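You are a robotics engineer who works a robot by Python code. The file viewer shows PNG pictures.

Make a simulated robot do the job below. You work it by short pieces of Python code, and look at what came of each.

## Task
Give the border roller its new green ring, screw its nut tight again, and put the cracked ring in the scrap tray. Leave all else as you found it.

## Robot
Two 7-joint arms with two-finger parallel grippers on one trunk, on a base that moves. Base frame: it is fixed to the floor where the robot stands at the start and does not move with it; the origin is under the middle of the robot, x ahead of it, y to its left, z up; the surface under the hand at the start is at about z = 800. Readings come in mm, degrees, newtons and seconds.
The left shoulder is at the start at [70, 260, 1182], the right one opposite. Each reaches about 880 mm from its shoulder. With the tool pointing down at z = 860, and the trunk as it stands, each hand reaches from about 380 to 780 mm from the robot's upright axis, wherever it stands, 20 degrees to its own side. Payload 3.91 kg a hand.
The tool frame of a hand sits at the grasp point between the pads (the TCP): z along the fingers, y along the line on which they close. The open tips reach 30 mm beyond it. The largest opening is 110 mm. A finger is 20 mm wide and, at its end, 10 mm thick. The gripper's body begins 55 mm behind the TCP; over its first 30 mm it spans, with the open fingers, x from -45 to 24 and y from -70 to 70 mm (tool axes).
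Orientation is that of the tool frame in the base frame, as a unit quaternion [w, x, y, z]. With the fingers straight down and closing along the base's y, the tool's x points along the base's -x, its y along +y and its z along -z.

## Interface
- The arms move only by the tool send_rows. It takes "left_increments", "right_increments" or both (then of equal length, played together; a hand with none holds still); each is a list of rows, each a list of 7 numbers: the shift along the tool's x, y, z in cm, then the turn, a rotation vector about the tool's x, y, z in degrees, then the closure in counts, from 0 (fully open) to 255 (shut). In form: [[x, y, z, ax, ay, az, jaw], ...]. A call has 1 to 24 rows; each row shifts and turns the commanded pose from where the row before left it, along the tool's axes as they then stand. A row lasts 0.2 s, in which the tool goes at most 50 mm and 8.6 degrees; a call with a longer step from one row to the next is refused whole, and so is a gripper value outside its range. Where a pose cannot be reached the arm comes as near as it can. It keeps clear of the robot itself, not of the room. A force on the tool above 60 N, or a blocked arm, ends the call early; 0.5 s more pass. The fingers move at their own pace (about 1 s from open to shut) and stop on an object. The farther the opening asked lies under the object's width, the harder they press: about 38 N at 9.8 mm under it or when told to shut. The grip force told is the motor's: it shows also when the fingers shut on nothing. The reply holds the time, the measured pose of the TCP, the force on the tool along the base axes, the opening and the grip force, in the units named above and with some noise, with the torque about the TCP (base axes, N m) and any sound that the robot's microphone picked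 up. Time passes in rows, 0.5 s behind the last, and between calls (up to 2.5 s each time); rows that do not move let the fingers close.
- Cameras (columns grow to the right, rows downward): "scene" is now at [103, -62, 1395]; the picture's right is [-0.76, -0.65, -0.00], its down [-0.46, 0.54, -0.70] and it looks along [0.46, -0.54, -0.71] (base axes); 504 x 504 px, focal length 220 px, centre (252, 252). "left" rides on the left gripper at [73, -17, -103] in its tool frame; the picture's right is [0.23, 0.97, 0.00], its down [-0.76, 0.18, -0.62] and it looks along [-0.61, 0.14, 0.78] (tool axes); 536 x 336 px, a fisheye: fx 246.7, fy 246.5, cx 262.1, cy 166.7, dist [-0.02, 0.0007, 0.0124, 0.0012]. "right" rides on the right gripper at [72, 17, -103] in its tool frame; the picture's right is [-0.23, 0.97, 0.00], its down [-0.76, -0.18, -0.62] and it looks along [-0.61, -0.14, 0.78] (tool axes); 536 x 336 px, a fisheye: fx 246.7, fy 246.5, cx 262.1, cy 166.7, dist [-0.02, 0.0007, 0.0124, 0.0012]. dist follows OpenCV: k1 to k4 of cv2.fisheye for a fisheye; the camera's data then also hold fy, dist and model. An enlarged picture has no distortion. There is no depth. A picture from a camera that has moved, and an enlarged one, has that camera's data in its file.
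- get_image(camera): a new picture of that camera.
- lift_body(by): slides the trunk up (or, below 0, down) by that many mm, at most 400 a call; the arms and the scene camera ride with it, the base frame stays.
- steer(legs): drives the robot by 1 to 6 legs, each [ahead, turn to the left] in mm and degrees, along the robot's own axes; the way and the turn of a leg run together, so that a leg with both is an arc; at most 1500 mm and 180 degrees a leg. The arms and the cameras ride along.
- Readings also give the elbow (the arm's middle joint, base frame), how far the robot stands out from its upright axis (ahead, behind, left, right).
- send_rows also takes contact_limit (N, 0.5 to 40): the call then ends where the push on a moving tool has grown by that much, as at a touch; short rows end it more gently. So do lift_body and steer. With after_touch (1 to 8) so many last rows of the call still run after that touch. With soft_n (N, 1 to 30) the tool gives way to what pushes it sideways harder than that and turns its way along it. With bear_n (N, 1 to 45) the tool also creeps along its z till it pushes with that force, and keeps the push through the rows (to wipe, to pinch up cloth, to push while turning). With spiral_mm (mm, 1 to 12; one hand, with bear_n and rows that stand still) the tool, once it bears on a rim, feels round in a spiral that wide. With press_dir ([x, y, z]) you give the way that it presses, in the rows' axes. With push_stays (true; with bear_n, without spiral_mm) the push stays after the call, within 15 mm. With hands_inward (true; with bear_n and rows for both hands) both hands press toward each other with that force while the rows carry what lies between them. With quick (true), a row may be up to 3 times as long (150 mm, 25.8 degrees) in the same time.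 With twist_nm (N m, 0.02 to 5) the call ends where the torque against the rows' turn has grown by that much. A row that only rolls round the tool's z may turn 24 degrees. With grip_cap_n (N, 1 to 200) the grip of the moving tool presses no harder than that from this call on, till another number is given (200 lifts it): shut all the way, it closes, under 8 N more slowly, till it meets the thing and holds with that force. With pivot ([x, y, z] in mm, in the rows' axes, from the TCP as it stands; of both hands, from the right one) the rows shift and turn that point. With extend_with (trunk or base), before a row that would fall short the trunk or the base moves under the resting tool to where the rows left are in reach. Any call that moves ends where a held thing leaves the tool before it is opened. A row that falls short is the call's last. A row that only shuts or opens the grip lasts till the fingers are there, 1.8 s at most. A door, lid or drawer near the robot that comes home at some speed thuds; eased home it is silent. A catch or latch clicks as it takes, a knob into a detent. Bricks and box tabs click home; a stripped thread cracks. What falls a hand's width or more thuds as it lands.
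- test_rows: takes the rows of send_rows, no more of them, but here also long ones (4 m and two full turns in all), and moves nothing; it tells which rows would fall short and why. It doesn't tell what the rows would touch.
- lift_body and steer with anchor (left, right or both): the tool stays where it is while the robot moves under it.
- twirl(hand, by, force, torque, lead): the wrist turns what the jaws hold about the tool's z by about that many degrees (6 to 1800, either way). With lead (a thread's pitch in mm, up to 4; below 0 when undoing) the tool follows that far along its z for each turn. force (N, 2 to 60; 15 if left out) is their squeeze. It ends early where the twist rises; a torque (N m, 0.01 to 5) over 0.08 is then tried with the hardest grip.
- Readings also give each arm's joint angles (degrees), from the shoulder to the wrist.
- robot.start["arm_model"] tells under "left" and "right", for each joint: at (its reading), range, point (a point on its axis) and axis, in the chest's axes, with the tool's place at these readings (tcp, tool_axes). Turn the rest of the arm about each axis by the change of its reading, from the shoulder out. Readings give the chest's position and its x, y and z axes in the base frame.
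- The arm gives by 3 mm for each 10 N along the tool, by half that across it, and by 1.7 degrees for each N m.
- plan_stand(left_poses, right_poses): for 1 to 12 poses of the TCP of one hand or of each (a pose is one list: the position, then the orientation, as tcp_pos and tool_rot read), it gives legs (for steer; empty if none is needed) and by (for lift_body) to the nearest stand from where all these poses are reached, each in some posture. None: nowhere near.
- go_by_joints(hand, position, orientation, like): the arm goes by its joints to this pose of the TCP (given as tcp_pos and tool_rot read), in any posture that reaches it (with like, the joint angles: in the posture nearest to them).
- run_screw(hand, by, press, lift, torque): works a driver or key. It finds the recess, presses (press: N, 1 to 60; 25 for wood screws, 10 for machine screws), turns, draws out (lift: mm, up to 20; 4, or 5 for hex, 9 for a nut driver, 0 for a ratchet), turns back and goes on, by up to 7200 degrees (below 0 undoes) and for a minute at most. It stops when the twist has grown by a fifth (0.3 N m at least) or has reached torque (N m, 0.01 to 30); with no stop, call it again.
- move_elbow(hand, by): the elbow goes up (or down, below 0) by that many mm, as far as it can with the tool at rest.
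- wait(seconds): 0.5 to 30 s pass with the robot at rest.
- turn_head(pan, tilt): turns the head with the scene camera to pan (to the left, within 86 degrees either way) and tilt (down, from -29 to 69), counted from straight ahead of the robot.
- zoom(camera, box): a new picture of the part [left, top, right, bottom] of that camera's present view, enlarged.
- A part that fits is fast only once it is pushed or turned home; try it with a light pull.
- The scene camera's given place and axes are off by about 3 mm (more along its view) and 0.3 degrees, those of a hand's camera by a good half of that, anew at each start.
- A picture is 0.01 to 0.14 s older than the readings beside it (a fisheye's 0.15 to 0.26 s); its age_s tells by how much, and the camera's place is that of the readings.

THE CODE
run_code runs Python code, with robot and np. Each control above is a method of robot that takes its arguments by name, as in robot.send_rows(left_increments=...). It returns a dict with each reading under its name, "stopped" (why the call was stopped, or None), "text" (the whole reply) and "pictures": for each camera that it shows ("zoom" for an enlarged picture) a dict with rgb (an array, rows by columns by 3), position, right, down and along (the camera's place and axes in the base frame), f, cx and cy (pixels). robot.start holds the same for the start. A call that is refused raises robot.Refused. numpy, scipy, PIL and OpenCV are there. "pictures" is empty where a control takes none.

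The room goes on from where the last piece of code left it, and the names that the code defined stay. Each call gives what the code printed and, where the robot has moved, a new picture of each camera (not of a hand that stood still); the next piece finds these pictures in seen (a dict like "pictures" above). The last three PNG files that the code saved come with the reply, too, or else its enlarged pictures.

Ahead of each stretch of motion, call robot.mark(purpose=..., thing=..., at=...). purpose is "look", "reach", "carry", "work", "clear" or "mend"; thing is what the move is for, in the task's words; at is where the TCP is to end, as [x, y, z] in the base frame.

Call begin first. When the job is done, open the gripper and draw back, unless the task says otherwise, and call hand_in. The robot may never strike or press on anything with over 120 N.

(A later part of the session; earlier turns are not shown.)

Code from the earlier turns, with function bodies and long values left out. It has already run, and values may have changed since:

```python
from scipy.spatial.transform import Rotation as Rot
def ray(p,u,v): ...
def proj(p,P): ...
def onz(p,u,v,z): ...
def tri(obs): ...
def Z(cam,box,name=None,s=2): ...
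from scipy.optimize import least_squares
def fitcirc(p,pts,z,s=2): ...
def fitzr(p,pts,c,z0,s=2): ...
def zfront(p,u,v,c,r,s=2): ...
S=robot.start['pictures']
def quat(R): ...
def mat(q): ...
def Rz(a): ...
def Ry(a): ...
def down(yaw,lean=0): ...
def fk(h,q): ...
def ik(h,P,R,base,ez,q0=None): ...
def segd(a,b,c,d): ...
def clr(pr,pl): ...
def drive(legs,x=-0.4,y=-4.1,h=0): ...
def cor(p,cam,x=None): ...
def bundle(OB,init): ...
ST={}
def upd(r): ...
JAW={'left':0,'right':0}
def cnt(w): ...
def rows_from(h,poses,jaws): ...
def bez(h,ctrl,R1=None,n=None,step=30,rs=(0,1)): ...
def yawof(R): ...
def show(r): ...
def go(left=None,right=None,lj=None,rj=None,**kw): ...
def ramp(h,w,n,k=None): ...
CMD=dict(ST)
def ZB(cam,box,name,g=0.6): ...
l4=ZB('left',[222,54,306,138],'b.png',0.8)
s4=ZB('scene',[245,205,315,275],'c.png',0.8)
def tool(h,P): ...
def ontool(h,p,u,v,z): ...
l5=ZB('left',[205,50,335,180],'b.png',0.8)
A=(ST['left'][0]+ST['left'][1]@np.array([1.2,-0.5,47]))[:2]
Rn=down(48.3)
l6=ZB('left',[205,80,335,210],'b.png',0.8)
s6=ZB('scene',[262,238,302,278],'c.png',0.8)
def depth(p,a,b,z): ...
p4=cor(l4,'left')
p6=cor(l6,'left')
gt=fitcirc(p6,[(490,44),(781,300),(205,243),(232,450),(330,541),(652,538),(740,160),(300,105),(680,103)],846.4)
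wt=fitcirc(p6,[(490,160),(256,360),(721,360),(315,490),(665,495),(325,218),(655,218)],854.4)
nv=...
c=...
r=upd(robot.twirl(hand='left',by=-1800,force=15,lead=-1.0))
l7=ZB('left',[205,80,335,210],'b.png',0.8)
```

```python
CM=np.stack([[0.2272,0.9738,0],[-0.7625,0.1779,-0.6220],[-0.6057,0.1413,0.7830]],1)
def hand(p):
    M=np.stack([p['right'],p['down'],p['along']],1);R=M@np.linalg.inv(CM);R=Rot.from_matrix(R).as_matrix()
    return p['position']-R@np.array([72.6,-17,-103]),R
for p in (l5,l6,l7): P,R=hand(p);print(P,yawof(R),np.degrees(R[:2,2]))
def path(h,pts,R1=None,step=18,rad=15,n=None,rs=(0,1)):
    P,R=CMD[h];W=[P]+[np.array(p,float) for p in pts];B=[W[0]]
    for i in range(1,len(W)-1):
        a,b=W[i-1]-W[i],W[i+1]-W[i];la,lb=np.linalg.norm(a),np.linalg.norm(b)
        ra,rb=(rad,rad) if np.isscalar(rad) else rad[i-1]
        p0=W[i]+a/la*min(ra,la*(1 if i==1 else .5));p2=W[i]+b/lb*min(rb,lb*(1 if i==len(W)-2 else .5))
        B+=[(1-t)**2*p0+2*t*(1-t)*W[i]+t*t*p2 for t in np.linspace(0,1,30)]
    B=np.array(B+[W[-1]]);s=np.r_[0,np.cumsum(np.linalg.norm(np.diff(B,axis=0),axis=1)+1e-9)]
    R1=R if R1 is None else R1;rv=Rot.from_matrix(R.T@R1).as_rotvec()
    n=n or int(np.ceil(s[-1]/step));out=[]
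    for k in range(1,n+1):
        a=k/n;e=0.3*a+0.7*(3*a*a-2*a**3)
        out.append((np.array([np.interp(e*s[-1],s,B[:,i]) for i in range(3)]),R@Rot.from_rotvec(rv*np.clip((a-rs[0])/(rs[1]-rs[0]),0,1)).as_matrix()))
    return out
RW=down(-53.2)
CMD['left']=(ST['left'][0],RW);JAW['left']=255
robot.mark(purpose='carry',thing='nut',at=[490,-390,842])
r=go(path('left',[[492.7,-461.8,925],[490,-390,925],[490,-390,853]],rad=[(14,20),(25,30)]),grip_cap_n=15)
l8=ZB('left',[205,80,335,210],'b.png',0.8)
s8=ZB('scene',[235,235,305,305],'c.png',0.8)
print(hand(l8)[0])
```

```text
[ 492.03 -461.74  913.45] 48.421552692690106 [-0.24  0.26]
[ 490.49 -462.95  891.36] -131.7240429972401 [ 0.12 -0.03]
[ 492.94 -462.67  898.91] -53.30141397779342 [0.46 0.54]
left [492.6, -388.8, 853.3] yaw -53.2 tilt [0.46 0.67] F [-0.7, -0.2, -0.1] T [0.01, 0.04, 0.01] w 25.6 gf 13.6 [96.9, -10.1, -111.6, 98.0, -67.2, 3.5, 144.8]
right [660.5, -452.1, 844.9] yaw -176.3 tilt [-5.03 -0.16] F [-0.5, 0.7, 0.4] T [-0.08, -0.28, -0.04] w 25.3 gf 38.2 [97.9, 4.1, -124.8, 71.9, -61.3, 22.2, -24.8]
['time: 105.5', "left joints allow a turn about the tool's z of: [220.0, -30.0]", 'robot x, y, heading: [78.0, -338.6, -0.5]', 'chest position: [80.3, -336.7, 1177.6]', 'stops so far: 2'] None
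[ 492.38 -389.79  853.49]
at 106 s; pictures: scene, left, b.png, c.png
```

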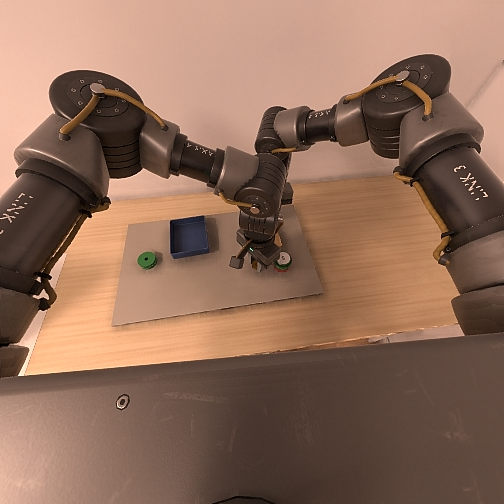

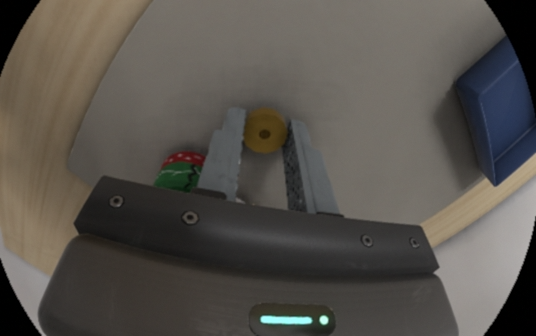

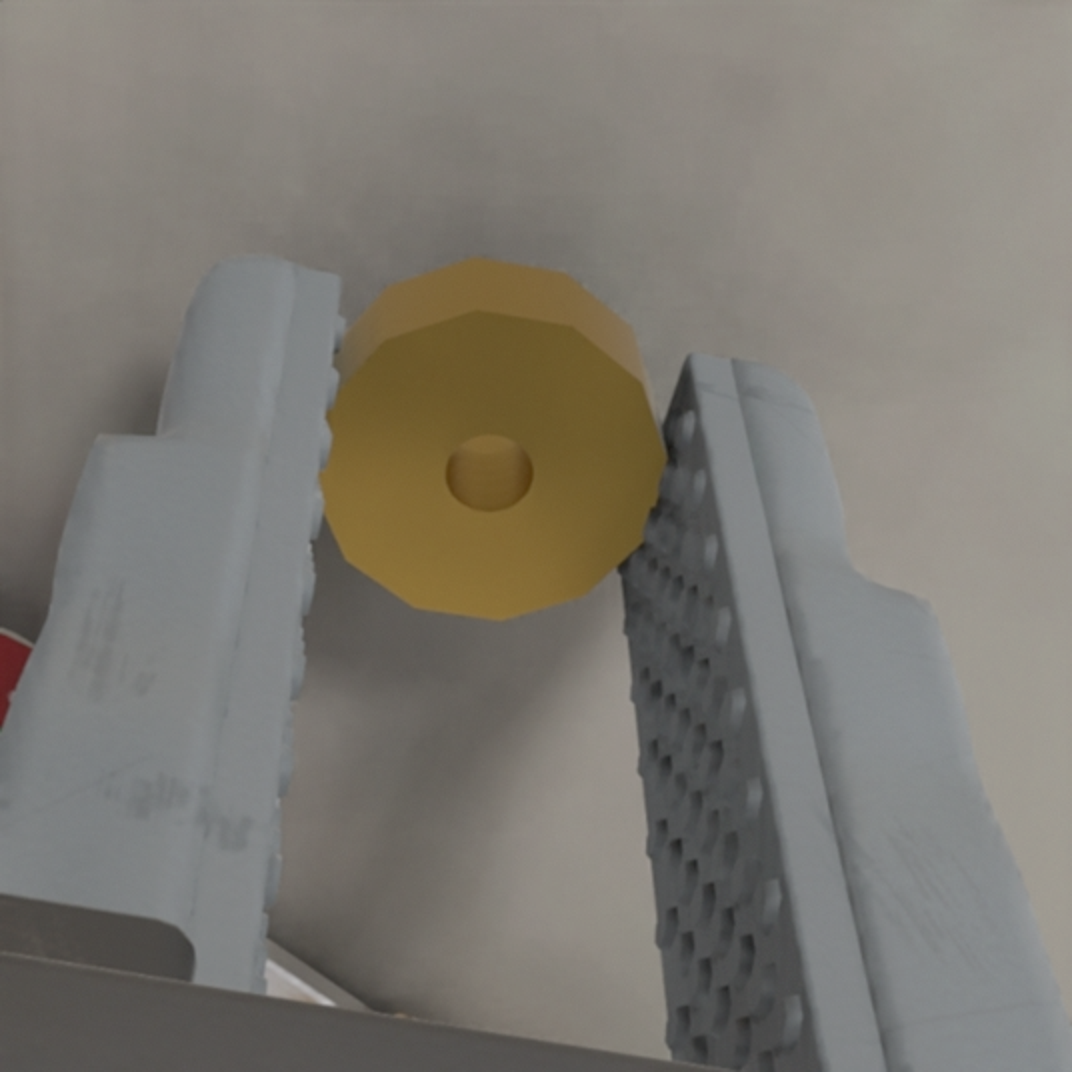

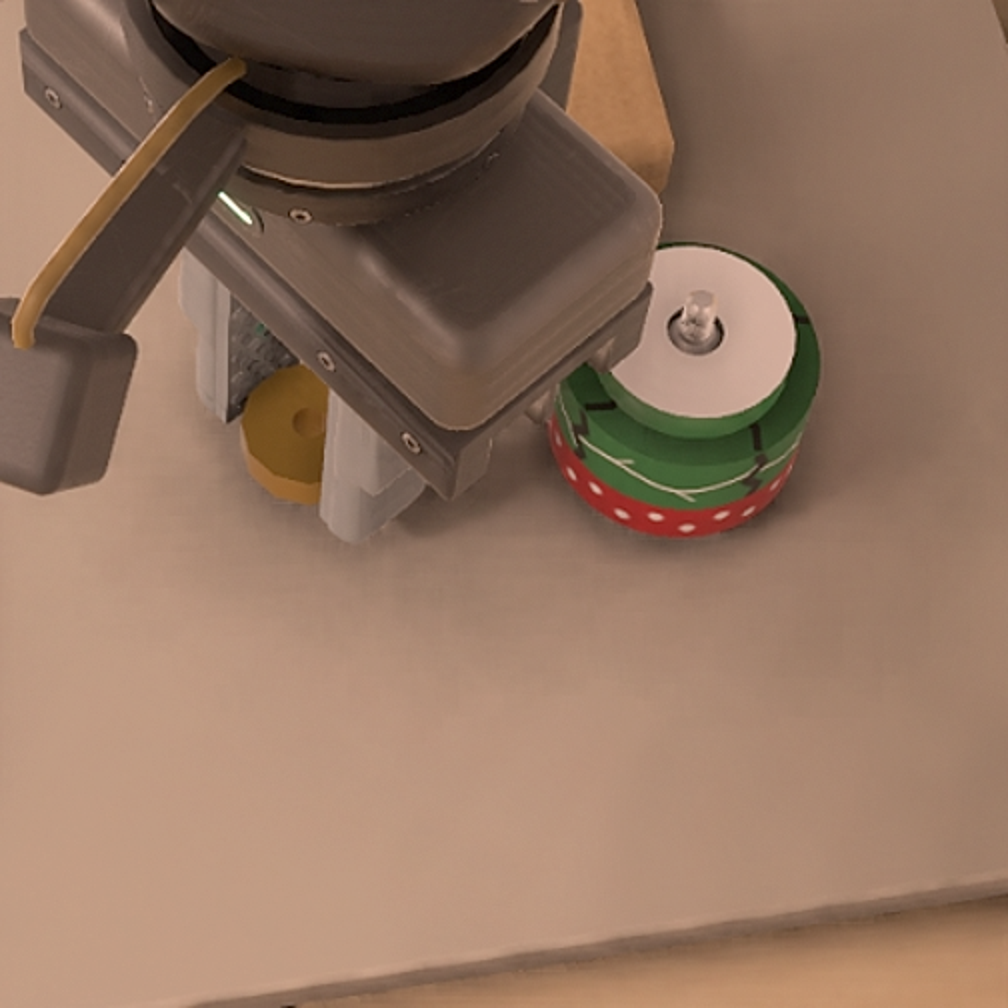

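```python
s8b=ZB('scene',[270,244,298,272],'a.png',1.0)
CMD['left']=ST['left'];P=ST['left'][0]
r=go([(P+[0,0,-d],RW) for d in (4,7,9,10.5,12,13.5,15,16.5)],contact_limit=2.5)
l9=ZB('left',[205,80,335,210],'b.png',0.8);print(hand(l9)[0])
```

```text
left [492.5, -390.1, 847.3] yaw -53.2 tilt [-0.15  0.21] F [0.9, -0.1, 0.7] T [-0.02, -0.05, 0.05] w 25.6 gf 13.9 [95.9, -10.0, -111.9, 97.4, -66.7, 3.1, 144.1]
right [660.4, -452.0, 844.9] yaw -176.2 tilt [-4.91 -0.28] F [-1.8, -0.6, 1.1] T [0.01, -0.22, -0.03] w 25.3 gf 37.8 [97.9, 4.2, -124.7, 72.1, -61.3, 21.9, -24.7]
['time: 106.9', "left joints allow a turn about the tool's z of: [220.0, -30.0]", 'robot x, y, heading: [78.0, -338.6, -0.5]', 'chest position: [80.1, -336.5, 1177.5]', 'stops so far: 2', "stopped in row 4 (left hand): the force on the tool changed by as much as was asked; the commanded pose now lies on the row's line, as far along as the tool got"] stopped in row 4 (left hand): the force on the tool changed by as much as was asked; the commanded pose now lies on the row's line, as far along as the tool got
[ 492.09 -390.8   845.26]
at 107 s; pictures: scene, left, a.png, b.png
```

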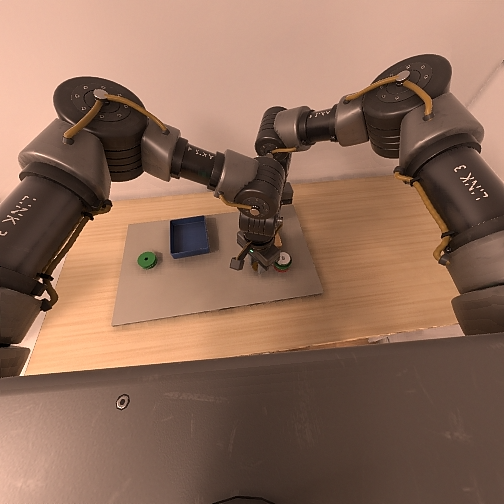

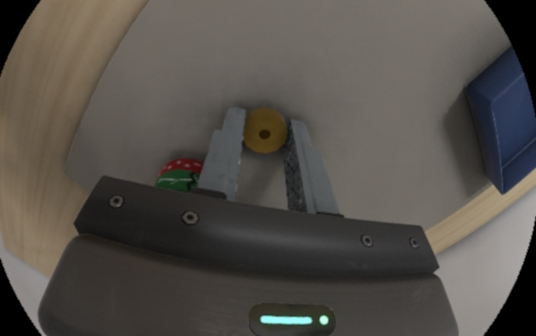

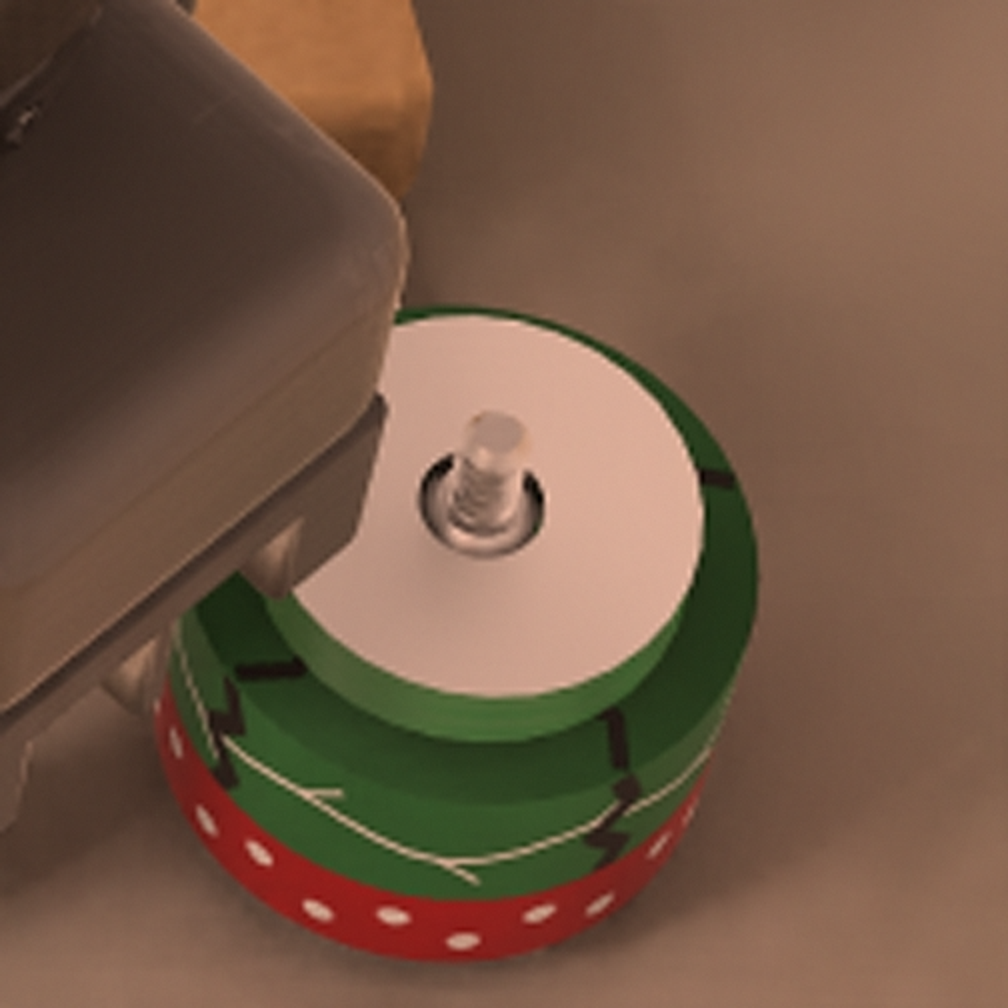

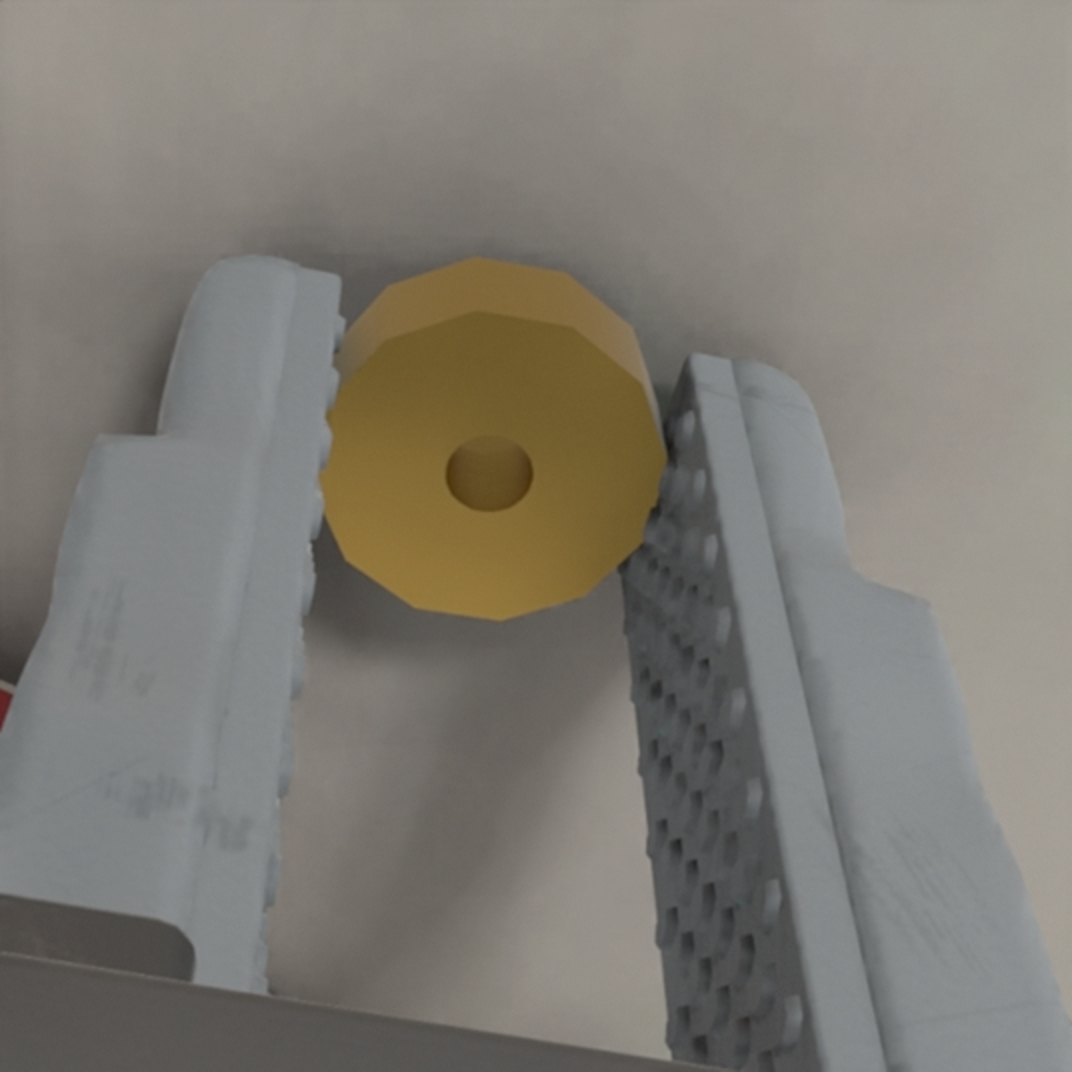

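```python
NUTPARK=ST['left'][0].copy();NUTPARKH=hand(l9)[0]
CMD['left']=(ST['left'][0],RW);P=ST['left'][0]
p7=cor(l7,'left');print(fitcirc(p7,[(480,12),(190,280),(759,260),(742,358),(213,172),(725,140)],846.4))
robot.mark(purpose='clear',thing='nut',at=[float(v) for v in P])
r=go([(P,RW)],lj=cnt(36))
l10=ZB('left',[205,80,335,210],'a.png',0.8)
robot.mark(purpose='reach',thing='washer',at=[492,-462,880])
ps=path('left',[[P[0],P[1],915],[492,-462,915],[492,-462,880]],rad=[(25,25),(20,14)])
r=go(ps,lj=ramp('left',56,len(ps),5))
l11=ZB('left',[190,60,345,215],'b.png',0.8);print(hand(l11)[0])
s11=ZB('scene',[262,238,302,278],'c.png',0.8)
```

```text
(array([ 492.75, -463.85,   25.22]), np.float64(0.2469247329819595))
left [492.5, -390.3, 847.2] yaw -53.2 tilt [-0.1   0.05] F [0.3, -0.4, 1.1] T [-0.03, 0.03, 0.02] w 35.4 gf 0.1 [95.8, -9.8, -111.8, 97.5, -66.6, 3.0, 144.1]
right [660.6, -452.0, 844.9] yaw -176.2 tilt [-4.81 -0.04] F [-0.8, 2.2, -0.1] T [0.02, -0.25, -0.01] w 25.3 gf 37.7 [97.9, 4.2, -124.7, 72.1, -61.2, 21.9, -24.7]
['time: 107.7', "left joints allow a turn about the tool's z of: [220.0, -30.0]", 'robot x, y, heading: [78.0, -338.6, -0.5]', 'chest position: [80.1, -336.6, 1177.6]', 'stops so far: 2'] None
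left [490.3, -461.8, 879.8] yaw -53.2 tilt [-0.05 -0.1 ] F [0.9, -0.2, 0.2] T [-0.01, -0.01, -0.01] w 55.6 gf 0.0 [99.1, -19.9, -109.0, 85.3, -68.5, 10.4, 143.0]
right [660.6, -452.1, 844.9] yaw -176.3 tilt [-4.69 -0.26] F [-0.9, 0.6, 2.8] T [-0.05, 0.13, 0.03] w 25.3 gf 37.3 [97.8, 4.2, -124.7, 72.1, -61.2, 21.8, -24.7]
['time: 109.8', "left joints allow a turn about the tool's z of: [320.0, -30.0]", 'robot x, y, heading: [78.0, -338.6, -0.5]', 'chest position: [80.2, -336.6, 1177.9]', 'stops so far: 2'] None
[ 490.31 -462.65  878.59]
at 110 s; pictures: scene, left, a.png, b.png, c.png
```

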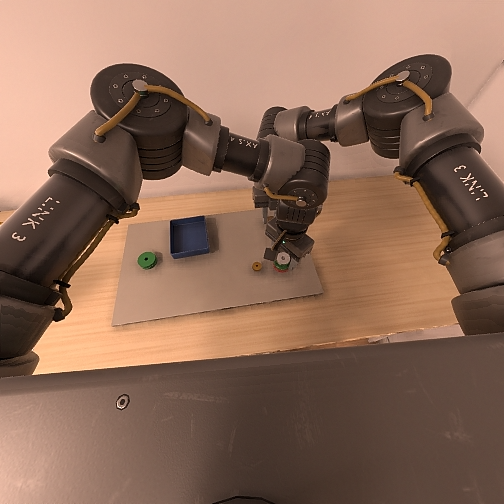

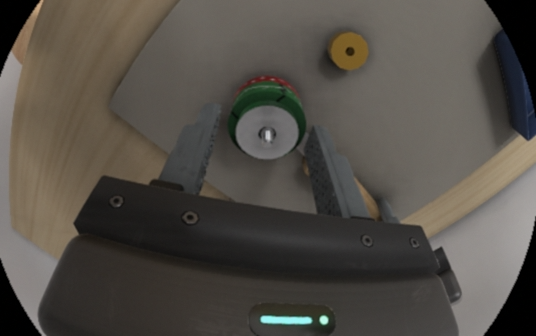

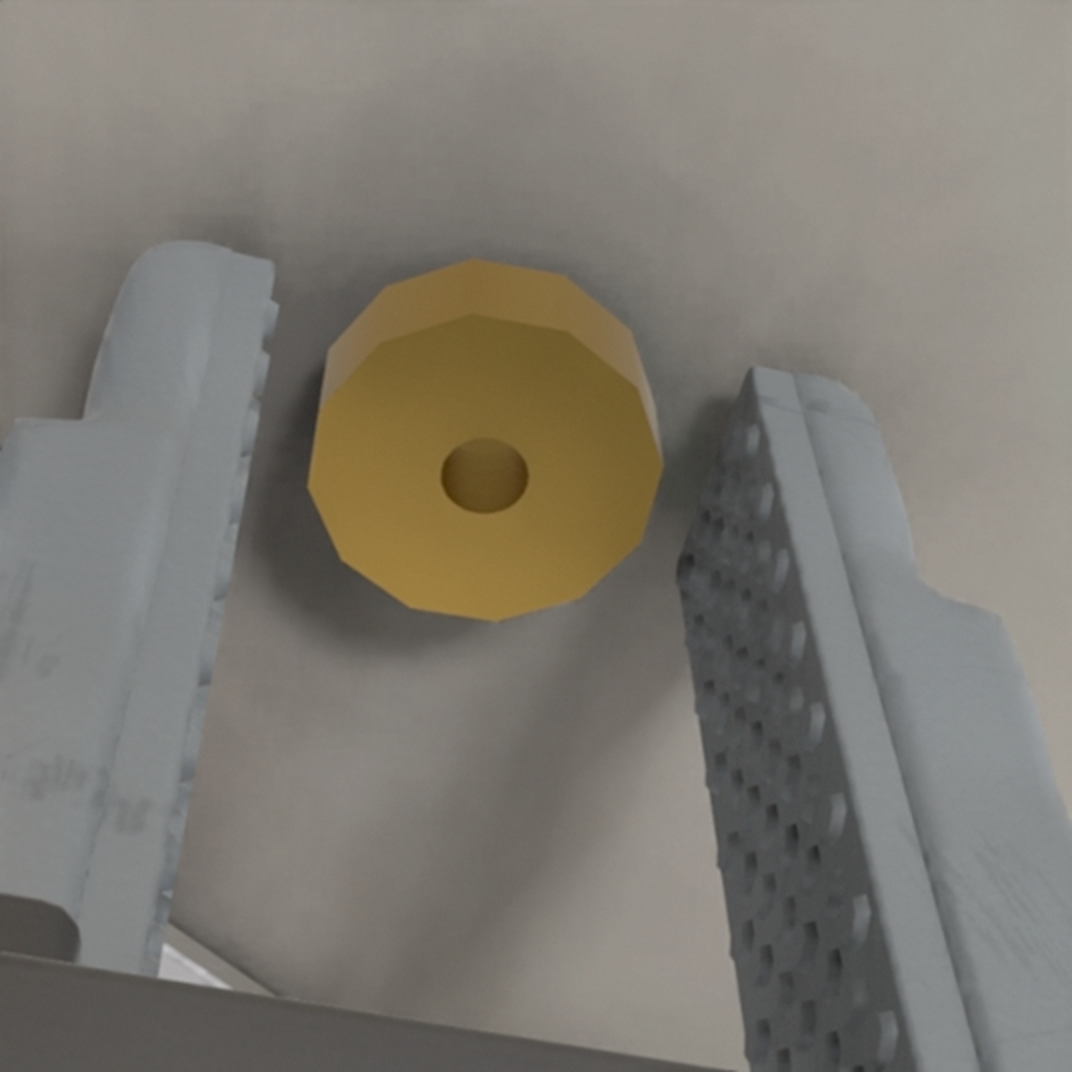

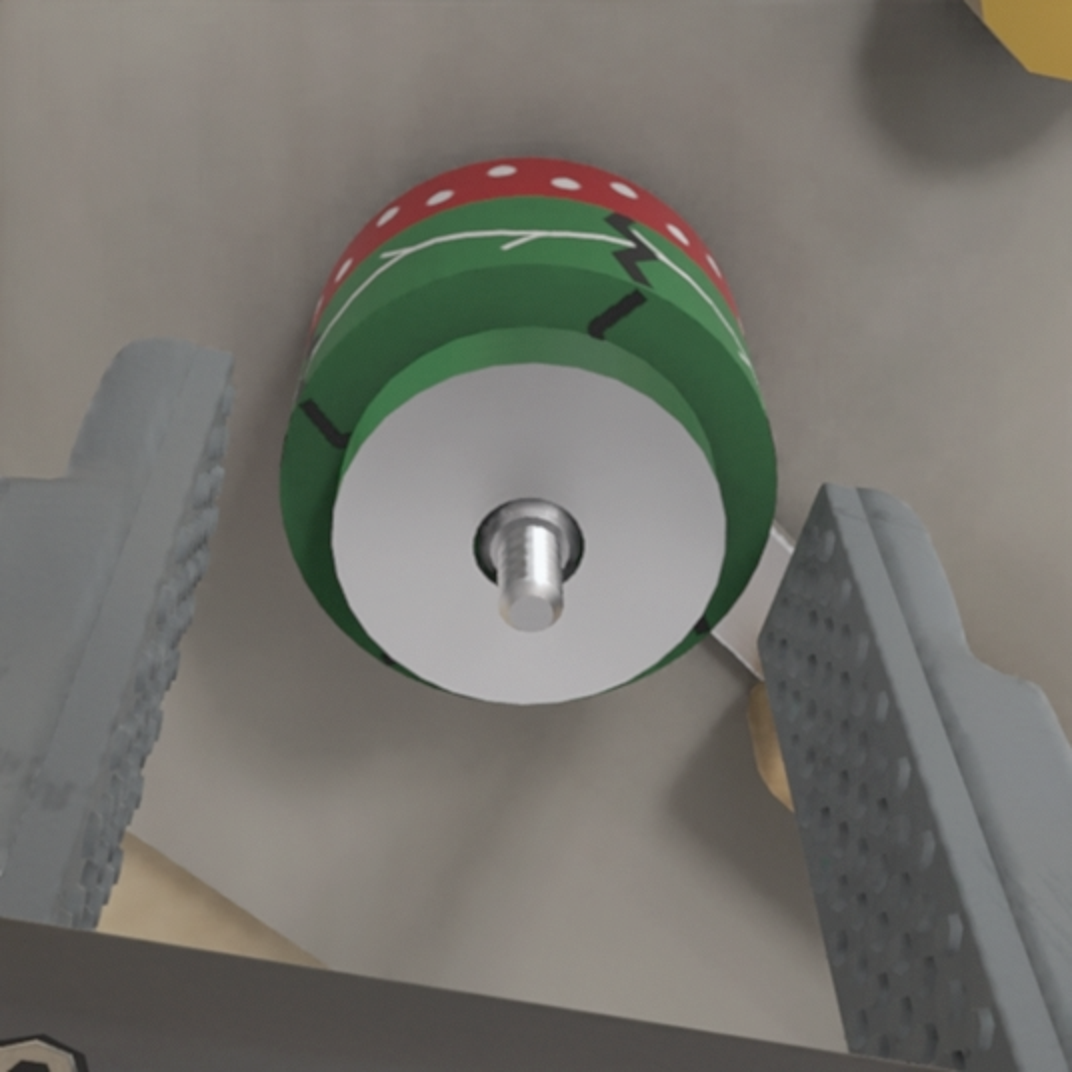

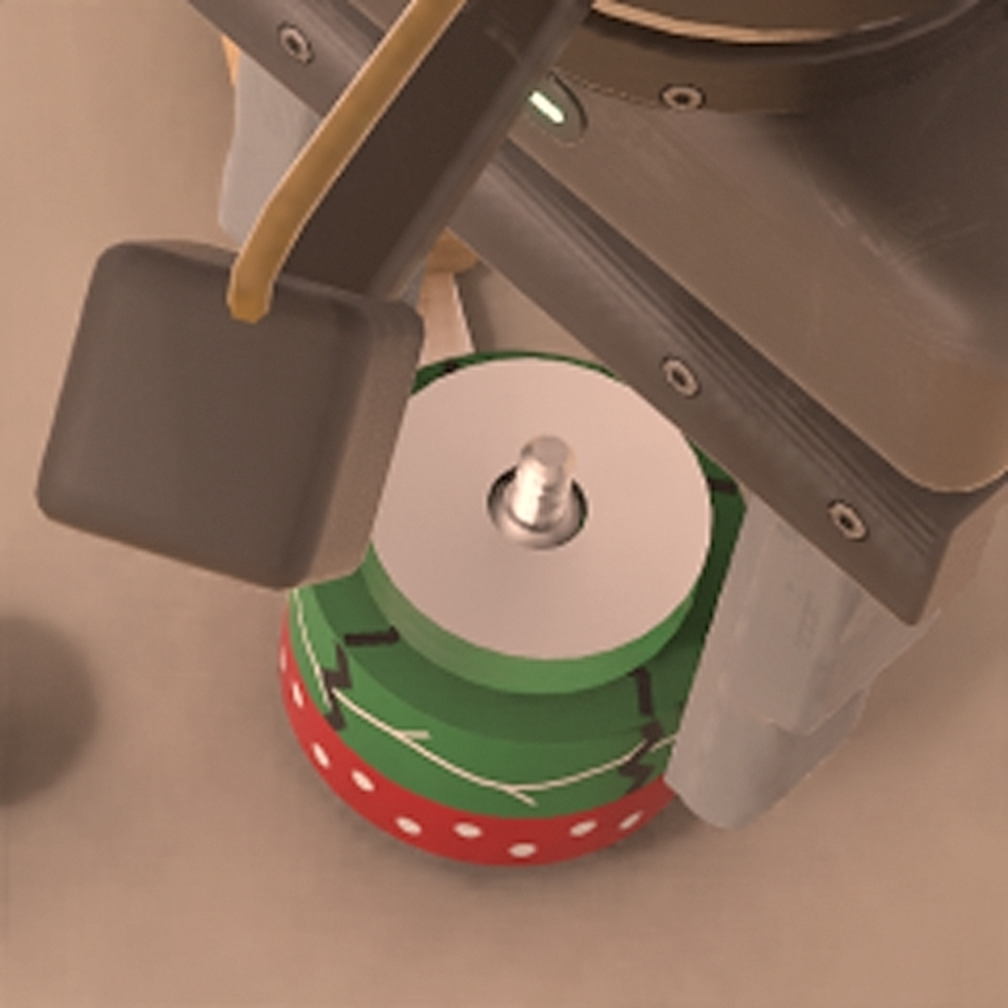

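```python
from scipy.ndimage import map_coordinates,gaussian_filter
CPOS=np.array([72.6,-18.65,-103])
def hp(p):
    q=dict(p);q['position']=CPOS;q['right'],q['down'],q['along']=CM.T;return q
def hand(p):
    M=np.stack([p['right'],p['down'],p['along']],1);R=Rot.from_matrix(M@np.linalg.inv(CM)).as_matrix()
    return p['position']-R@CPOS,R
def edges(q,c,R,angs=None,w=1.0):
    im=gaussian_filter(q['rgb'].astype(float),(0.7,0.7,0));out=[]
    for a in np.radians(np.arange(0,360,4) if angs is None else angs):
        rr=np.linspace(R-w,R+w,81);uv=proj(q,np.array(c)+rr[:,None]*[np.cos(a),np.sin(a),0])
        if uv.min()<1 or uv.max()>im.shape[0]-2: continue
        v=np.stack([map_coordinates(im[...,k],[uv[:,1]-.5,uv[:,0]-.5],order=1) for k in range(3)],1)
        g=np.linalg.norm(gaussian_filter(np.gradient(v,axis=0),(4,0)),axis=1);i=g.argmax()
        if 2<i<78: out.append(uv[i])
    return np.array(out)
def circ(q,c,R,angs=None,w=1.0,fixz=False):
    c=np.array(c,float)
    for it in range(3):
        E=edges(q,c,R,angs,w if it==0 else min(w,0.7));D=np.array([ray(q,*e)[1] for e in E]);o=q['position']
        def f(x):
            z,rr=(c[2],x[2]) if fixz else (x[2],R)
            return np.linalg.norm(o[:2]+D[:,:2]*((z-o[2])/D[:,2])[:,None]-x[:2],axis=1)-rr
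        s=least_squares(f,[c[0],c[1],R if fixz else c[2]],loss='cauchy',f_scale=0.08)
        if fixz: c[:2]=s.x[:2];R=s.x[2]
        else: c=s.x
    return c,round(float(R),2),round(float(np.median(np.abs(s.fun))),3),len(E)
q=hp(l11)
c0=onz(q,529/2,545/2,24);print(c0)
w=circ(q,c0,19);print('washer',w)
print('hole',circ(q,w[0],5.3,np.arange(-110,90,5),0.5,True))
print('green',circ(q,w[0]+[0,0,8],25,np.r_[-150:-85:3,-50:20:3,60:115:3],1,True))
print('axle top',onz(q,532/2,613.5/2,w[0][2]-12))
print('tips',[onz(q,u/2,v/2,30) for u,v in [(234,352),(825,483),(757,640)]])
P,R=hand(l11);print(P,P+R@w[0])
q=hp(l9);nv9=[(480,311),(574,326),(643,380),(668,458),(647,536),(587,595),(500,620),(415,607),(346,558)]
for z in (21,22,23): print(z,fitcirc(q,nv9,z),onz(q,489/2,473/2,z))
```

```text
[-0.62  1.74 24.  ]
washer (array([-1.57,  1.98, 25.2 ]), 19.0, 0.036, 90)
hole (array([-1.51,  1.97, 25.2 ]), 5.35, 0.018, 35)
green (array([-1.49,  2.05, 33.2 ]), 24.96, 0.041, 65)
axle top [-1.3  2.  13.2]
tips [array([  9.68, -28.7 ,  30.  ]), array([ 9.27, 29.16, 30.  ]), array([-9.83, 28.83, 30.  ])]
[ 491.63 -461.66  878.59] [ 494.13 -461.81  853.38]
21 (array([ 0.46, -0.06, 13.57]), np.float64(0.13161389603321538)) [ 0.53 -0.12 21.  ]
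22 (array([-0.12,  0.09, 13.68]), np.float64(0.1326752982562276)) [-0.06  0.02 22.  ]
23 (array([-0.7 ,  0.24, 13.79]), np.float64(0.13373670513893465)) [-0.64  0.17 23.  ]
at 110 s; pictures: none, as the robot has not moved
```

```python
q=hp(l10);print('tips',[onz(q,u/2,v/2,30) for u,v in [(274,261),(753,366)]])
q=hp(S['left']);print('tips',[onz(q,u,v,30) for u,v in [(177,97),(351.5,135.3)]])
def shift(d): P,R=CMD['left'];return (P+R@np.array(d,float),R)
t=shift([-2.0,2.0,2.3])
r=go([t,t],lj=[cnt(48),cnt(44)])
r=go([t],lj=255,grip_cap_n=15)
l12=ZB('left',[190,60,345,215],'b.png',0.8);q=hp(l12)
w=circ(q,[0.4,0,23],19,np.r_[-60:60:3,120:240:3],1.5);P,R=hand(l12);print(w,P,P+R@w[0])
```

```text
tips [array([  9.55, -18.85,  30.  ]), array([ 9.37, 19.04, 30.  ])]
tips [array([  9.97, -56.21,  30.  ]), array([ 8.72, 56.53, 30.  ])]
left [493.8, -462.6, 878.0] yaw -53.2 tilt [-0.05 -0.1 ] F [0.5, 0.2, 5.0] T [0.05, -0.04, 0.04] w 43.4 gf 0.1 [99.0, -20.0, -109.3, 84.6, -68.4, 10.5, 142.5]
right [660.5, -452.1, 844.9] yaw -176.2 tilt [-4.8  -0.27] F [0.5, 0.0, 0.8] T [-0.06, 0.09, 0.08] w 25.3 gf 37.7 [97.8, 4.2, -124.8, 72.0, -61.2, 21.9, -24.8]
['time: 110.6', "left joints allow a turn about the tool's z of: [320.0, -30.0]", 'robot x, y, heading: [78.0, -338.6, -0.5]', 'chest position: [80.0, -336.4, 1178.0]', 'stops so far: 2'] None
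left [493.8, -462.7, 878.1] yaw -53.2 tilt [0. 0.] F [-0.1, 0.6, 1.4] T [0.04, -0.01, -0.02] w 36.9 gf 14.4 [99.0, -20.0, -109.3, 84.7, -68.5, 10.5, 142.5]
right [660.5, -452.1, 844.9] yaw -176.2 tilt [-4.8  -0.27] F [0.5, 0.6, 0.2] T [0.05, -0.21, 0.01] w 25.3 gf 38.2 [97.8, 4.2, -124.8, 72.0, -61.2, 22.0, -24.8]
['time: 111.4', "left joints allow a turn about the tool's z of: [320.0, -30.0]", 'robot x, y, heading: [78.0, -338.6, -0.5]', 'chest position: [80.1, -336.5, 1177.9]', 'stops so far: 2'] None
(array([-0.38, -0.06, 21.71]), 19.0, 0.03, 80) [ 494.02 -461.21  876.98] [ 494.24 -461.57  855.27]
at 111 s; pictures: scene, left, b.png
```

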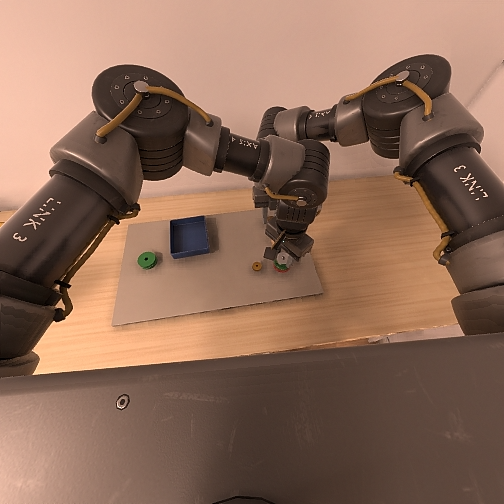

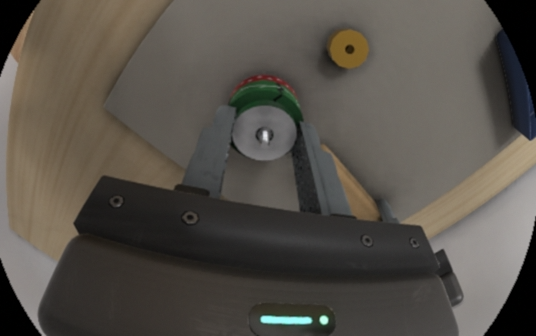

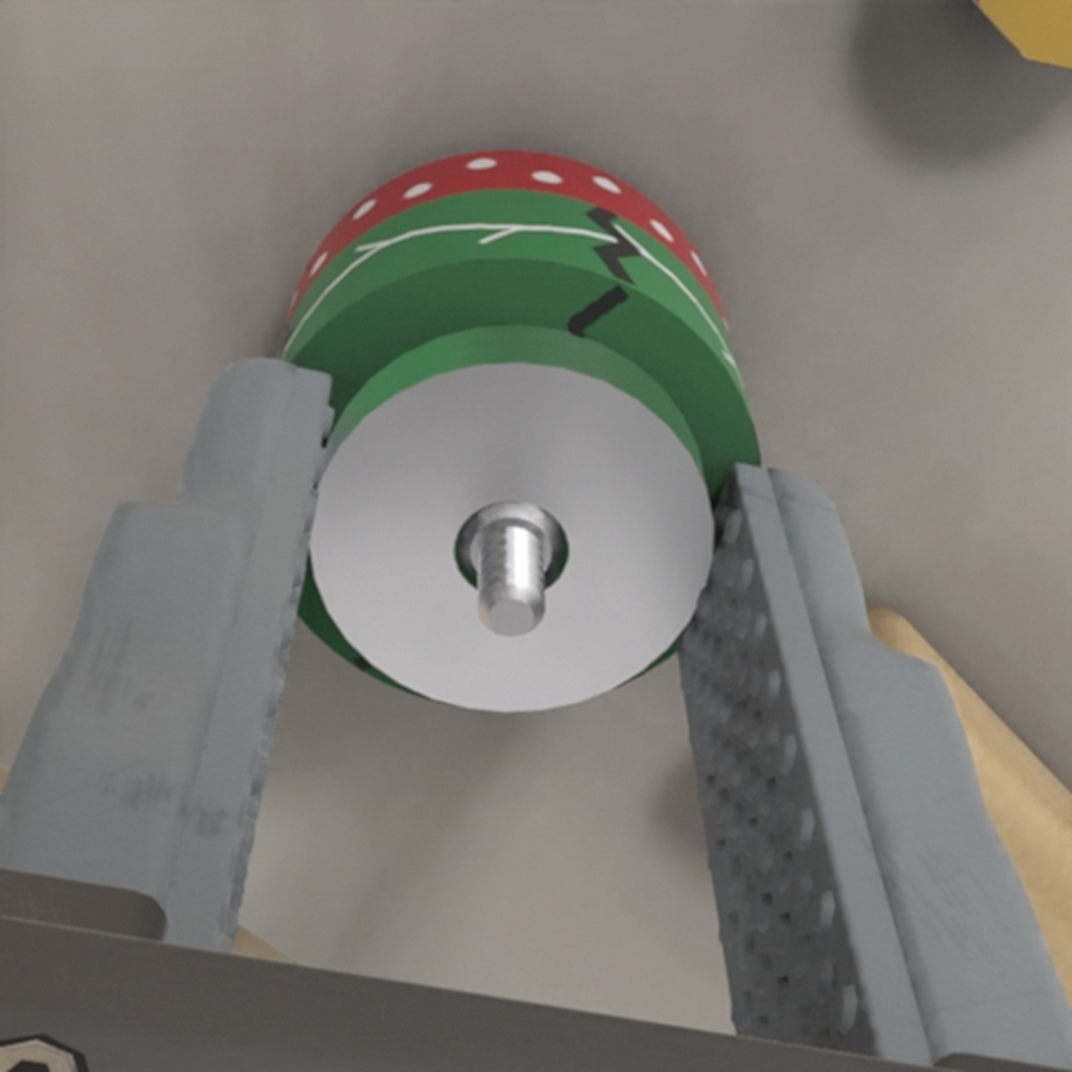

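```python
WGRIP=ST['left'][0].copy()
robot.mark(purpose='carry',thing='washer',at=[492,-335,842])
P=CMD['left'][0]
ps=path('left',[[P[0],P[1],922],[492,-335,912],[492,-335,849]],rad=[(18,25),(40,40)])
Pr,Rr_=CMD['right'];n=len(ps)
r=go(ps,[(Pr+[0,0,-2.5*min(1,(i+1)/3)],Rr_) for i in range(n)])
P=CMD['left'][0]
r=go([(P+[0,0,-d],RW) for d in (3,5,6.5,8,9.5,11,12.5)],contact_limit=2.5)
l13=ZB('left',[190,60,345,215],'b.png',0.8);q=hp(l13)
w=circ(q,[-0.4,0,21.7],19,np.r_[-60:60:3,120:240:3],1.5);P,R=hand(l13);print(w,P,P+R@w[0])
s13=ZB('scene',[270,244,298,272],'a.png',1.0)
```

```text
left [489.9, -334.6, 847.2] yaw -53.1 tilt [0. 0.] F [0.5, 0.0, -0.3] T [-0.01, -0.01, -0.01] w 36.9 gf 14.6 [95.4, -1.6, -111.4, 106.7, -67.8, -0.9, 144.4]
right [660.7, -451.9, 844.9] yaw -176.3 tilt [-4.69 -0.26] F [-1.1, -1.8, 4.2] T [-0.01, -0.17, 0.03] w 25.3 gf 38.3 [97.8, 4.1, -124.8, 71.8, -61.3, 22.1, -24.9]
['time: 114.2', "left joints allow a turn about the tool's z of: [330.0, -30.0]", "right joints allow a turn about the tool's z of: [210.0, -160.0]", 'robot x, y, heading: [78.0, -338.6, -0.5]', 'chest position: [79.9, -337.3, 1179.0]', 'stops so far: 2'] None
left [490.8, -333.7, 841.8] yaw -53.2 tilt [0. 0.] F [-0.2, 0.0, -0.1] T [0.0, -0.02, 0.0] w 36.9 gf 14.1 [94.8, -1.6, -111.7, 106.6, -67.7, -1.5, 144.3]
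right [660.8, -451.9, 844.9] yaw -176.2 tilt [-4.8  -0.16] F [-0.8, 0.2, 0.6] T [-0.08, -0.04, 0.04] w 25.3 gf 38.3 [97.8, 4.2, -124.8, 71.9, -61.3, 22.0, -24.8]
['time: 115.6', "left joints allow a turn about the tool's z of: [330.0, -30.0]", 'robot x, y, heading: [78.0, -338.6, -0.5]', 'chest position: [80.3, -337.2, 1178.8]', 'stops so far: 2', "stopped in row 5 (left hand): the force on the tool changed by as much as was asked; the commanded pose now lies on the row's line, as far along as the tool got"] stopped in row 5 (left hand): the force on the tool changed by as much as was asked; the commanded pose now lies on the row's line, as far along as the tool got
(array([-0.44, -0.01, 21.79]), 19.0, 0.031, 79) [ 490.77 -333.74  841.12] [ 491.1  -334.12  819.33]
at 116 s; pictures: scene, left, b.png, a.png
```

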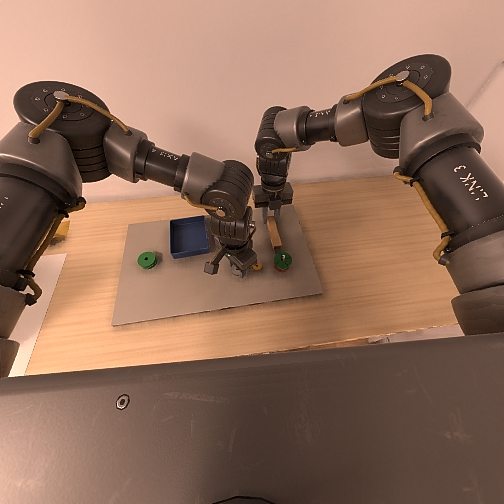

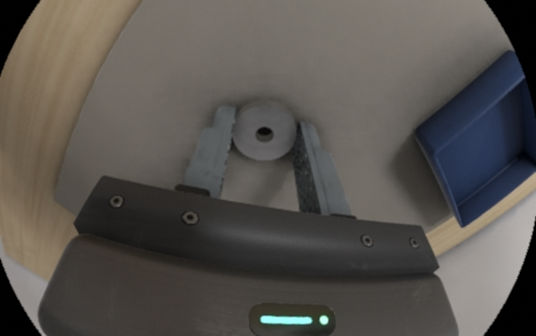

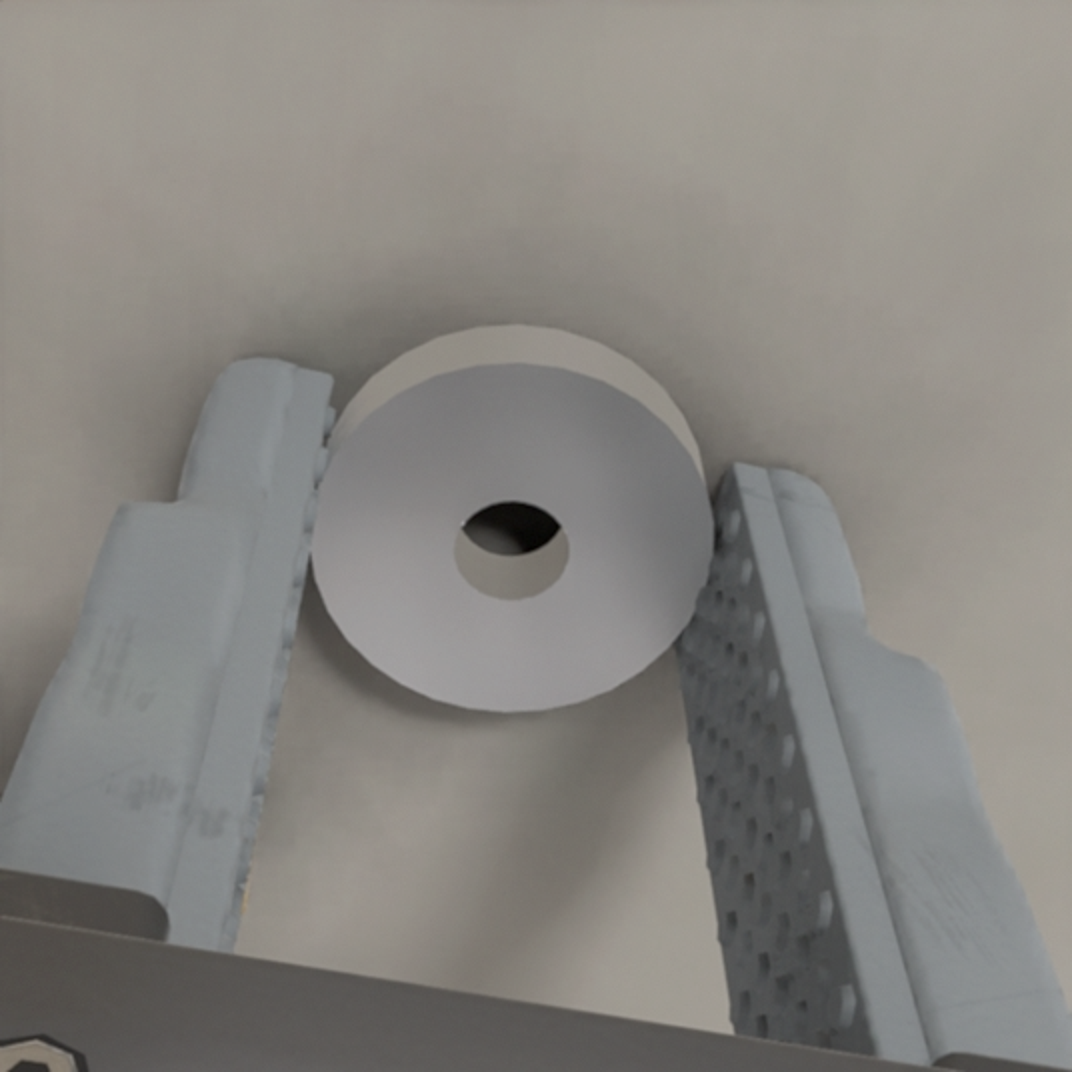

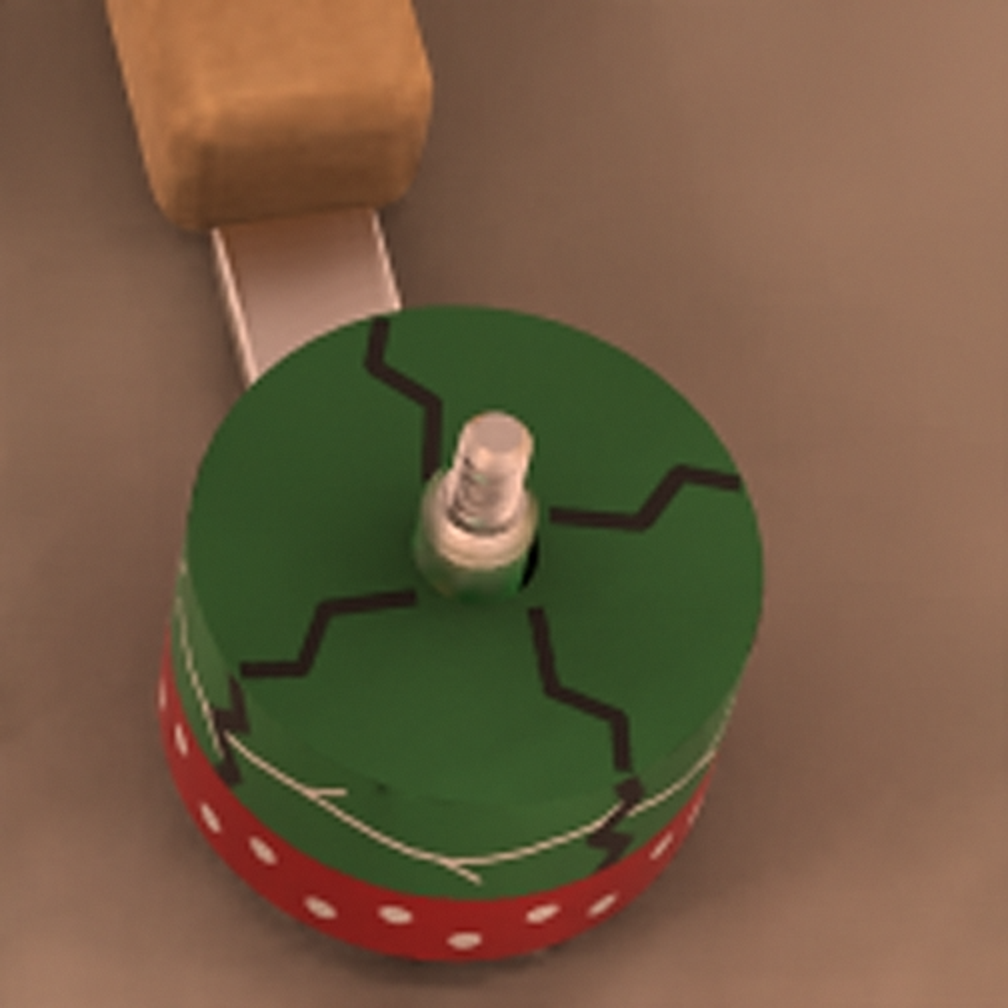

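```python
WPARK=ST['left'][0].copy()
CMD['left']=(np.array([492,-335,841.8]),RW);P=CMD['left'][0];CMD['right']=ST['right']
robot.mark(purpose='clear',thing='washer',at=[float(v) for v in P])
r=go([(P,RW)],lj=cnt(47))
robot.mark(purpose='reach',thing='cracked ring',at=[494,-462.5,865])
ps=path('left',[[P[0],P[1],915],[494.8,-462.5,918],[494.8,-462.5,865]],rad=[(40,45),(30,20)],step=20)
r=go(ps,lj=[cnt(47)]*2+ramp('left',64,len(ps)-2,4))
l14=ZB('left',[190,60,345,215],'b.png',0.8);q=hp(l14)
print(hand(l14)[0])
```

```text
left [490.8, -333.8, 841.8] yaw -53.2 tilt [0. 0.] F [0.0, 0.7, -0.5] T [0.01, -0.01, 0.02] w 47.3 gf 0.0 [94.8, -1.6, -111.7, 106.6, -67.7, -1.5, 144.3]
right [660.8, -451.9, 844.9] yaw -176.3 tilt [-4.8  -0.27] F [-0.6, 0.3, 0.7] T [-0.02, -0.09, 0.01] w 25.3 gf 37.7 [97.8, 4.2, -124.8, 71.9, -61.3, 22.0, -24.8]
['time: 116.4', "left joints allow a turn about the tool's z of: [330.0, -30.0]", 'robot x, y, heading: [78.0, -338.6, -0.5]', 'chest position: [80.4, -337.1, 1179.0]', 'stops so far: 2'] None
left [493.0, -462.5, 865.6] yaw -53.2 tilt [ 0.05 -0.15] F [0.3, 0.3, 0.1] T [-0.03, 0.0, -0.02] w 63.9 gf 0.0 [97.6, -20.1, -110.1, 84.3, -68.0, 9.3, 142.2]
right [661.0, -451.9, 844.9] yaw -176.3 tilt [-4.8  -0.27] F [-0.2, 0.0, 2.6] T [-0.07, 0.3, 0.07] w 25.3 gf 38.1 [97.9, 4.2, -124.8, 71.9, -61.3, 22.1, -24.8]
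['time: 119.3', "left joints allow a turn about the tool's z of: [320.0, -30.0]", 'robot x, y, heading: [78.0, -338.6, -0.5]', 'chest position: [80.4, -337.1, 1178.6]', 'stops so far: 2'] None
[ 492.75 -462.25  863.59]
at 119 s; pictures: scene, left, b.png
```

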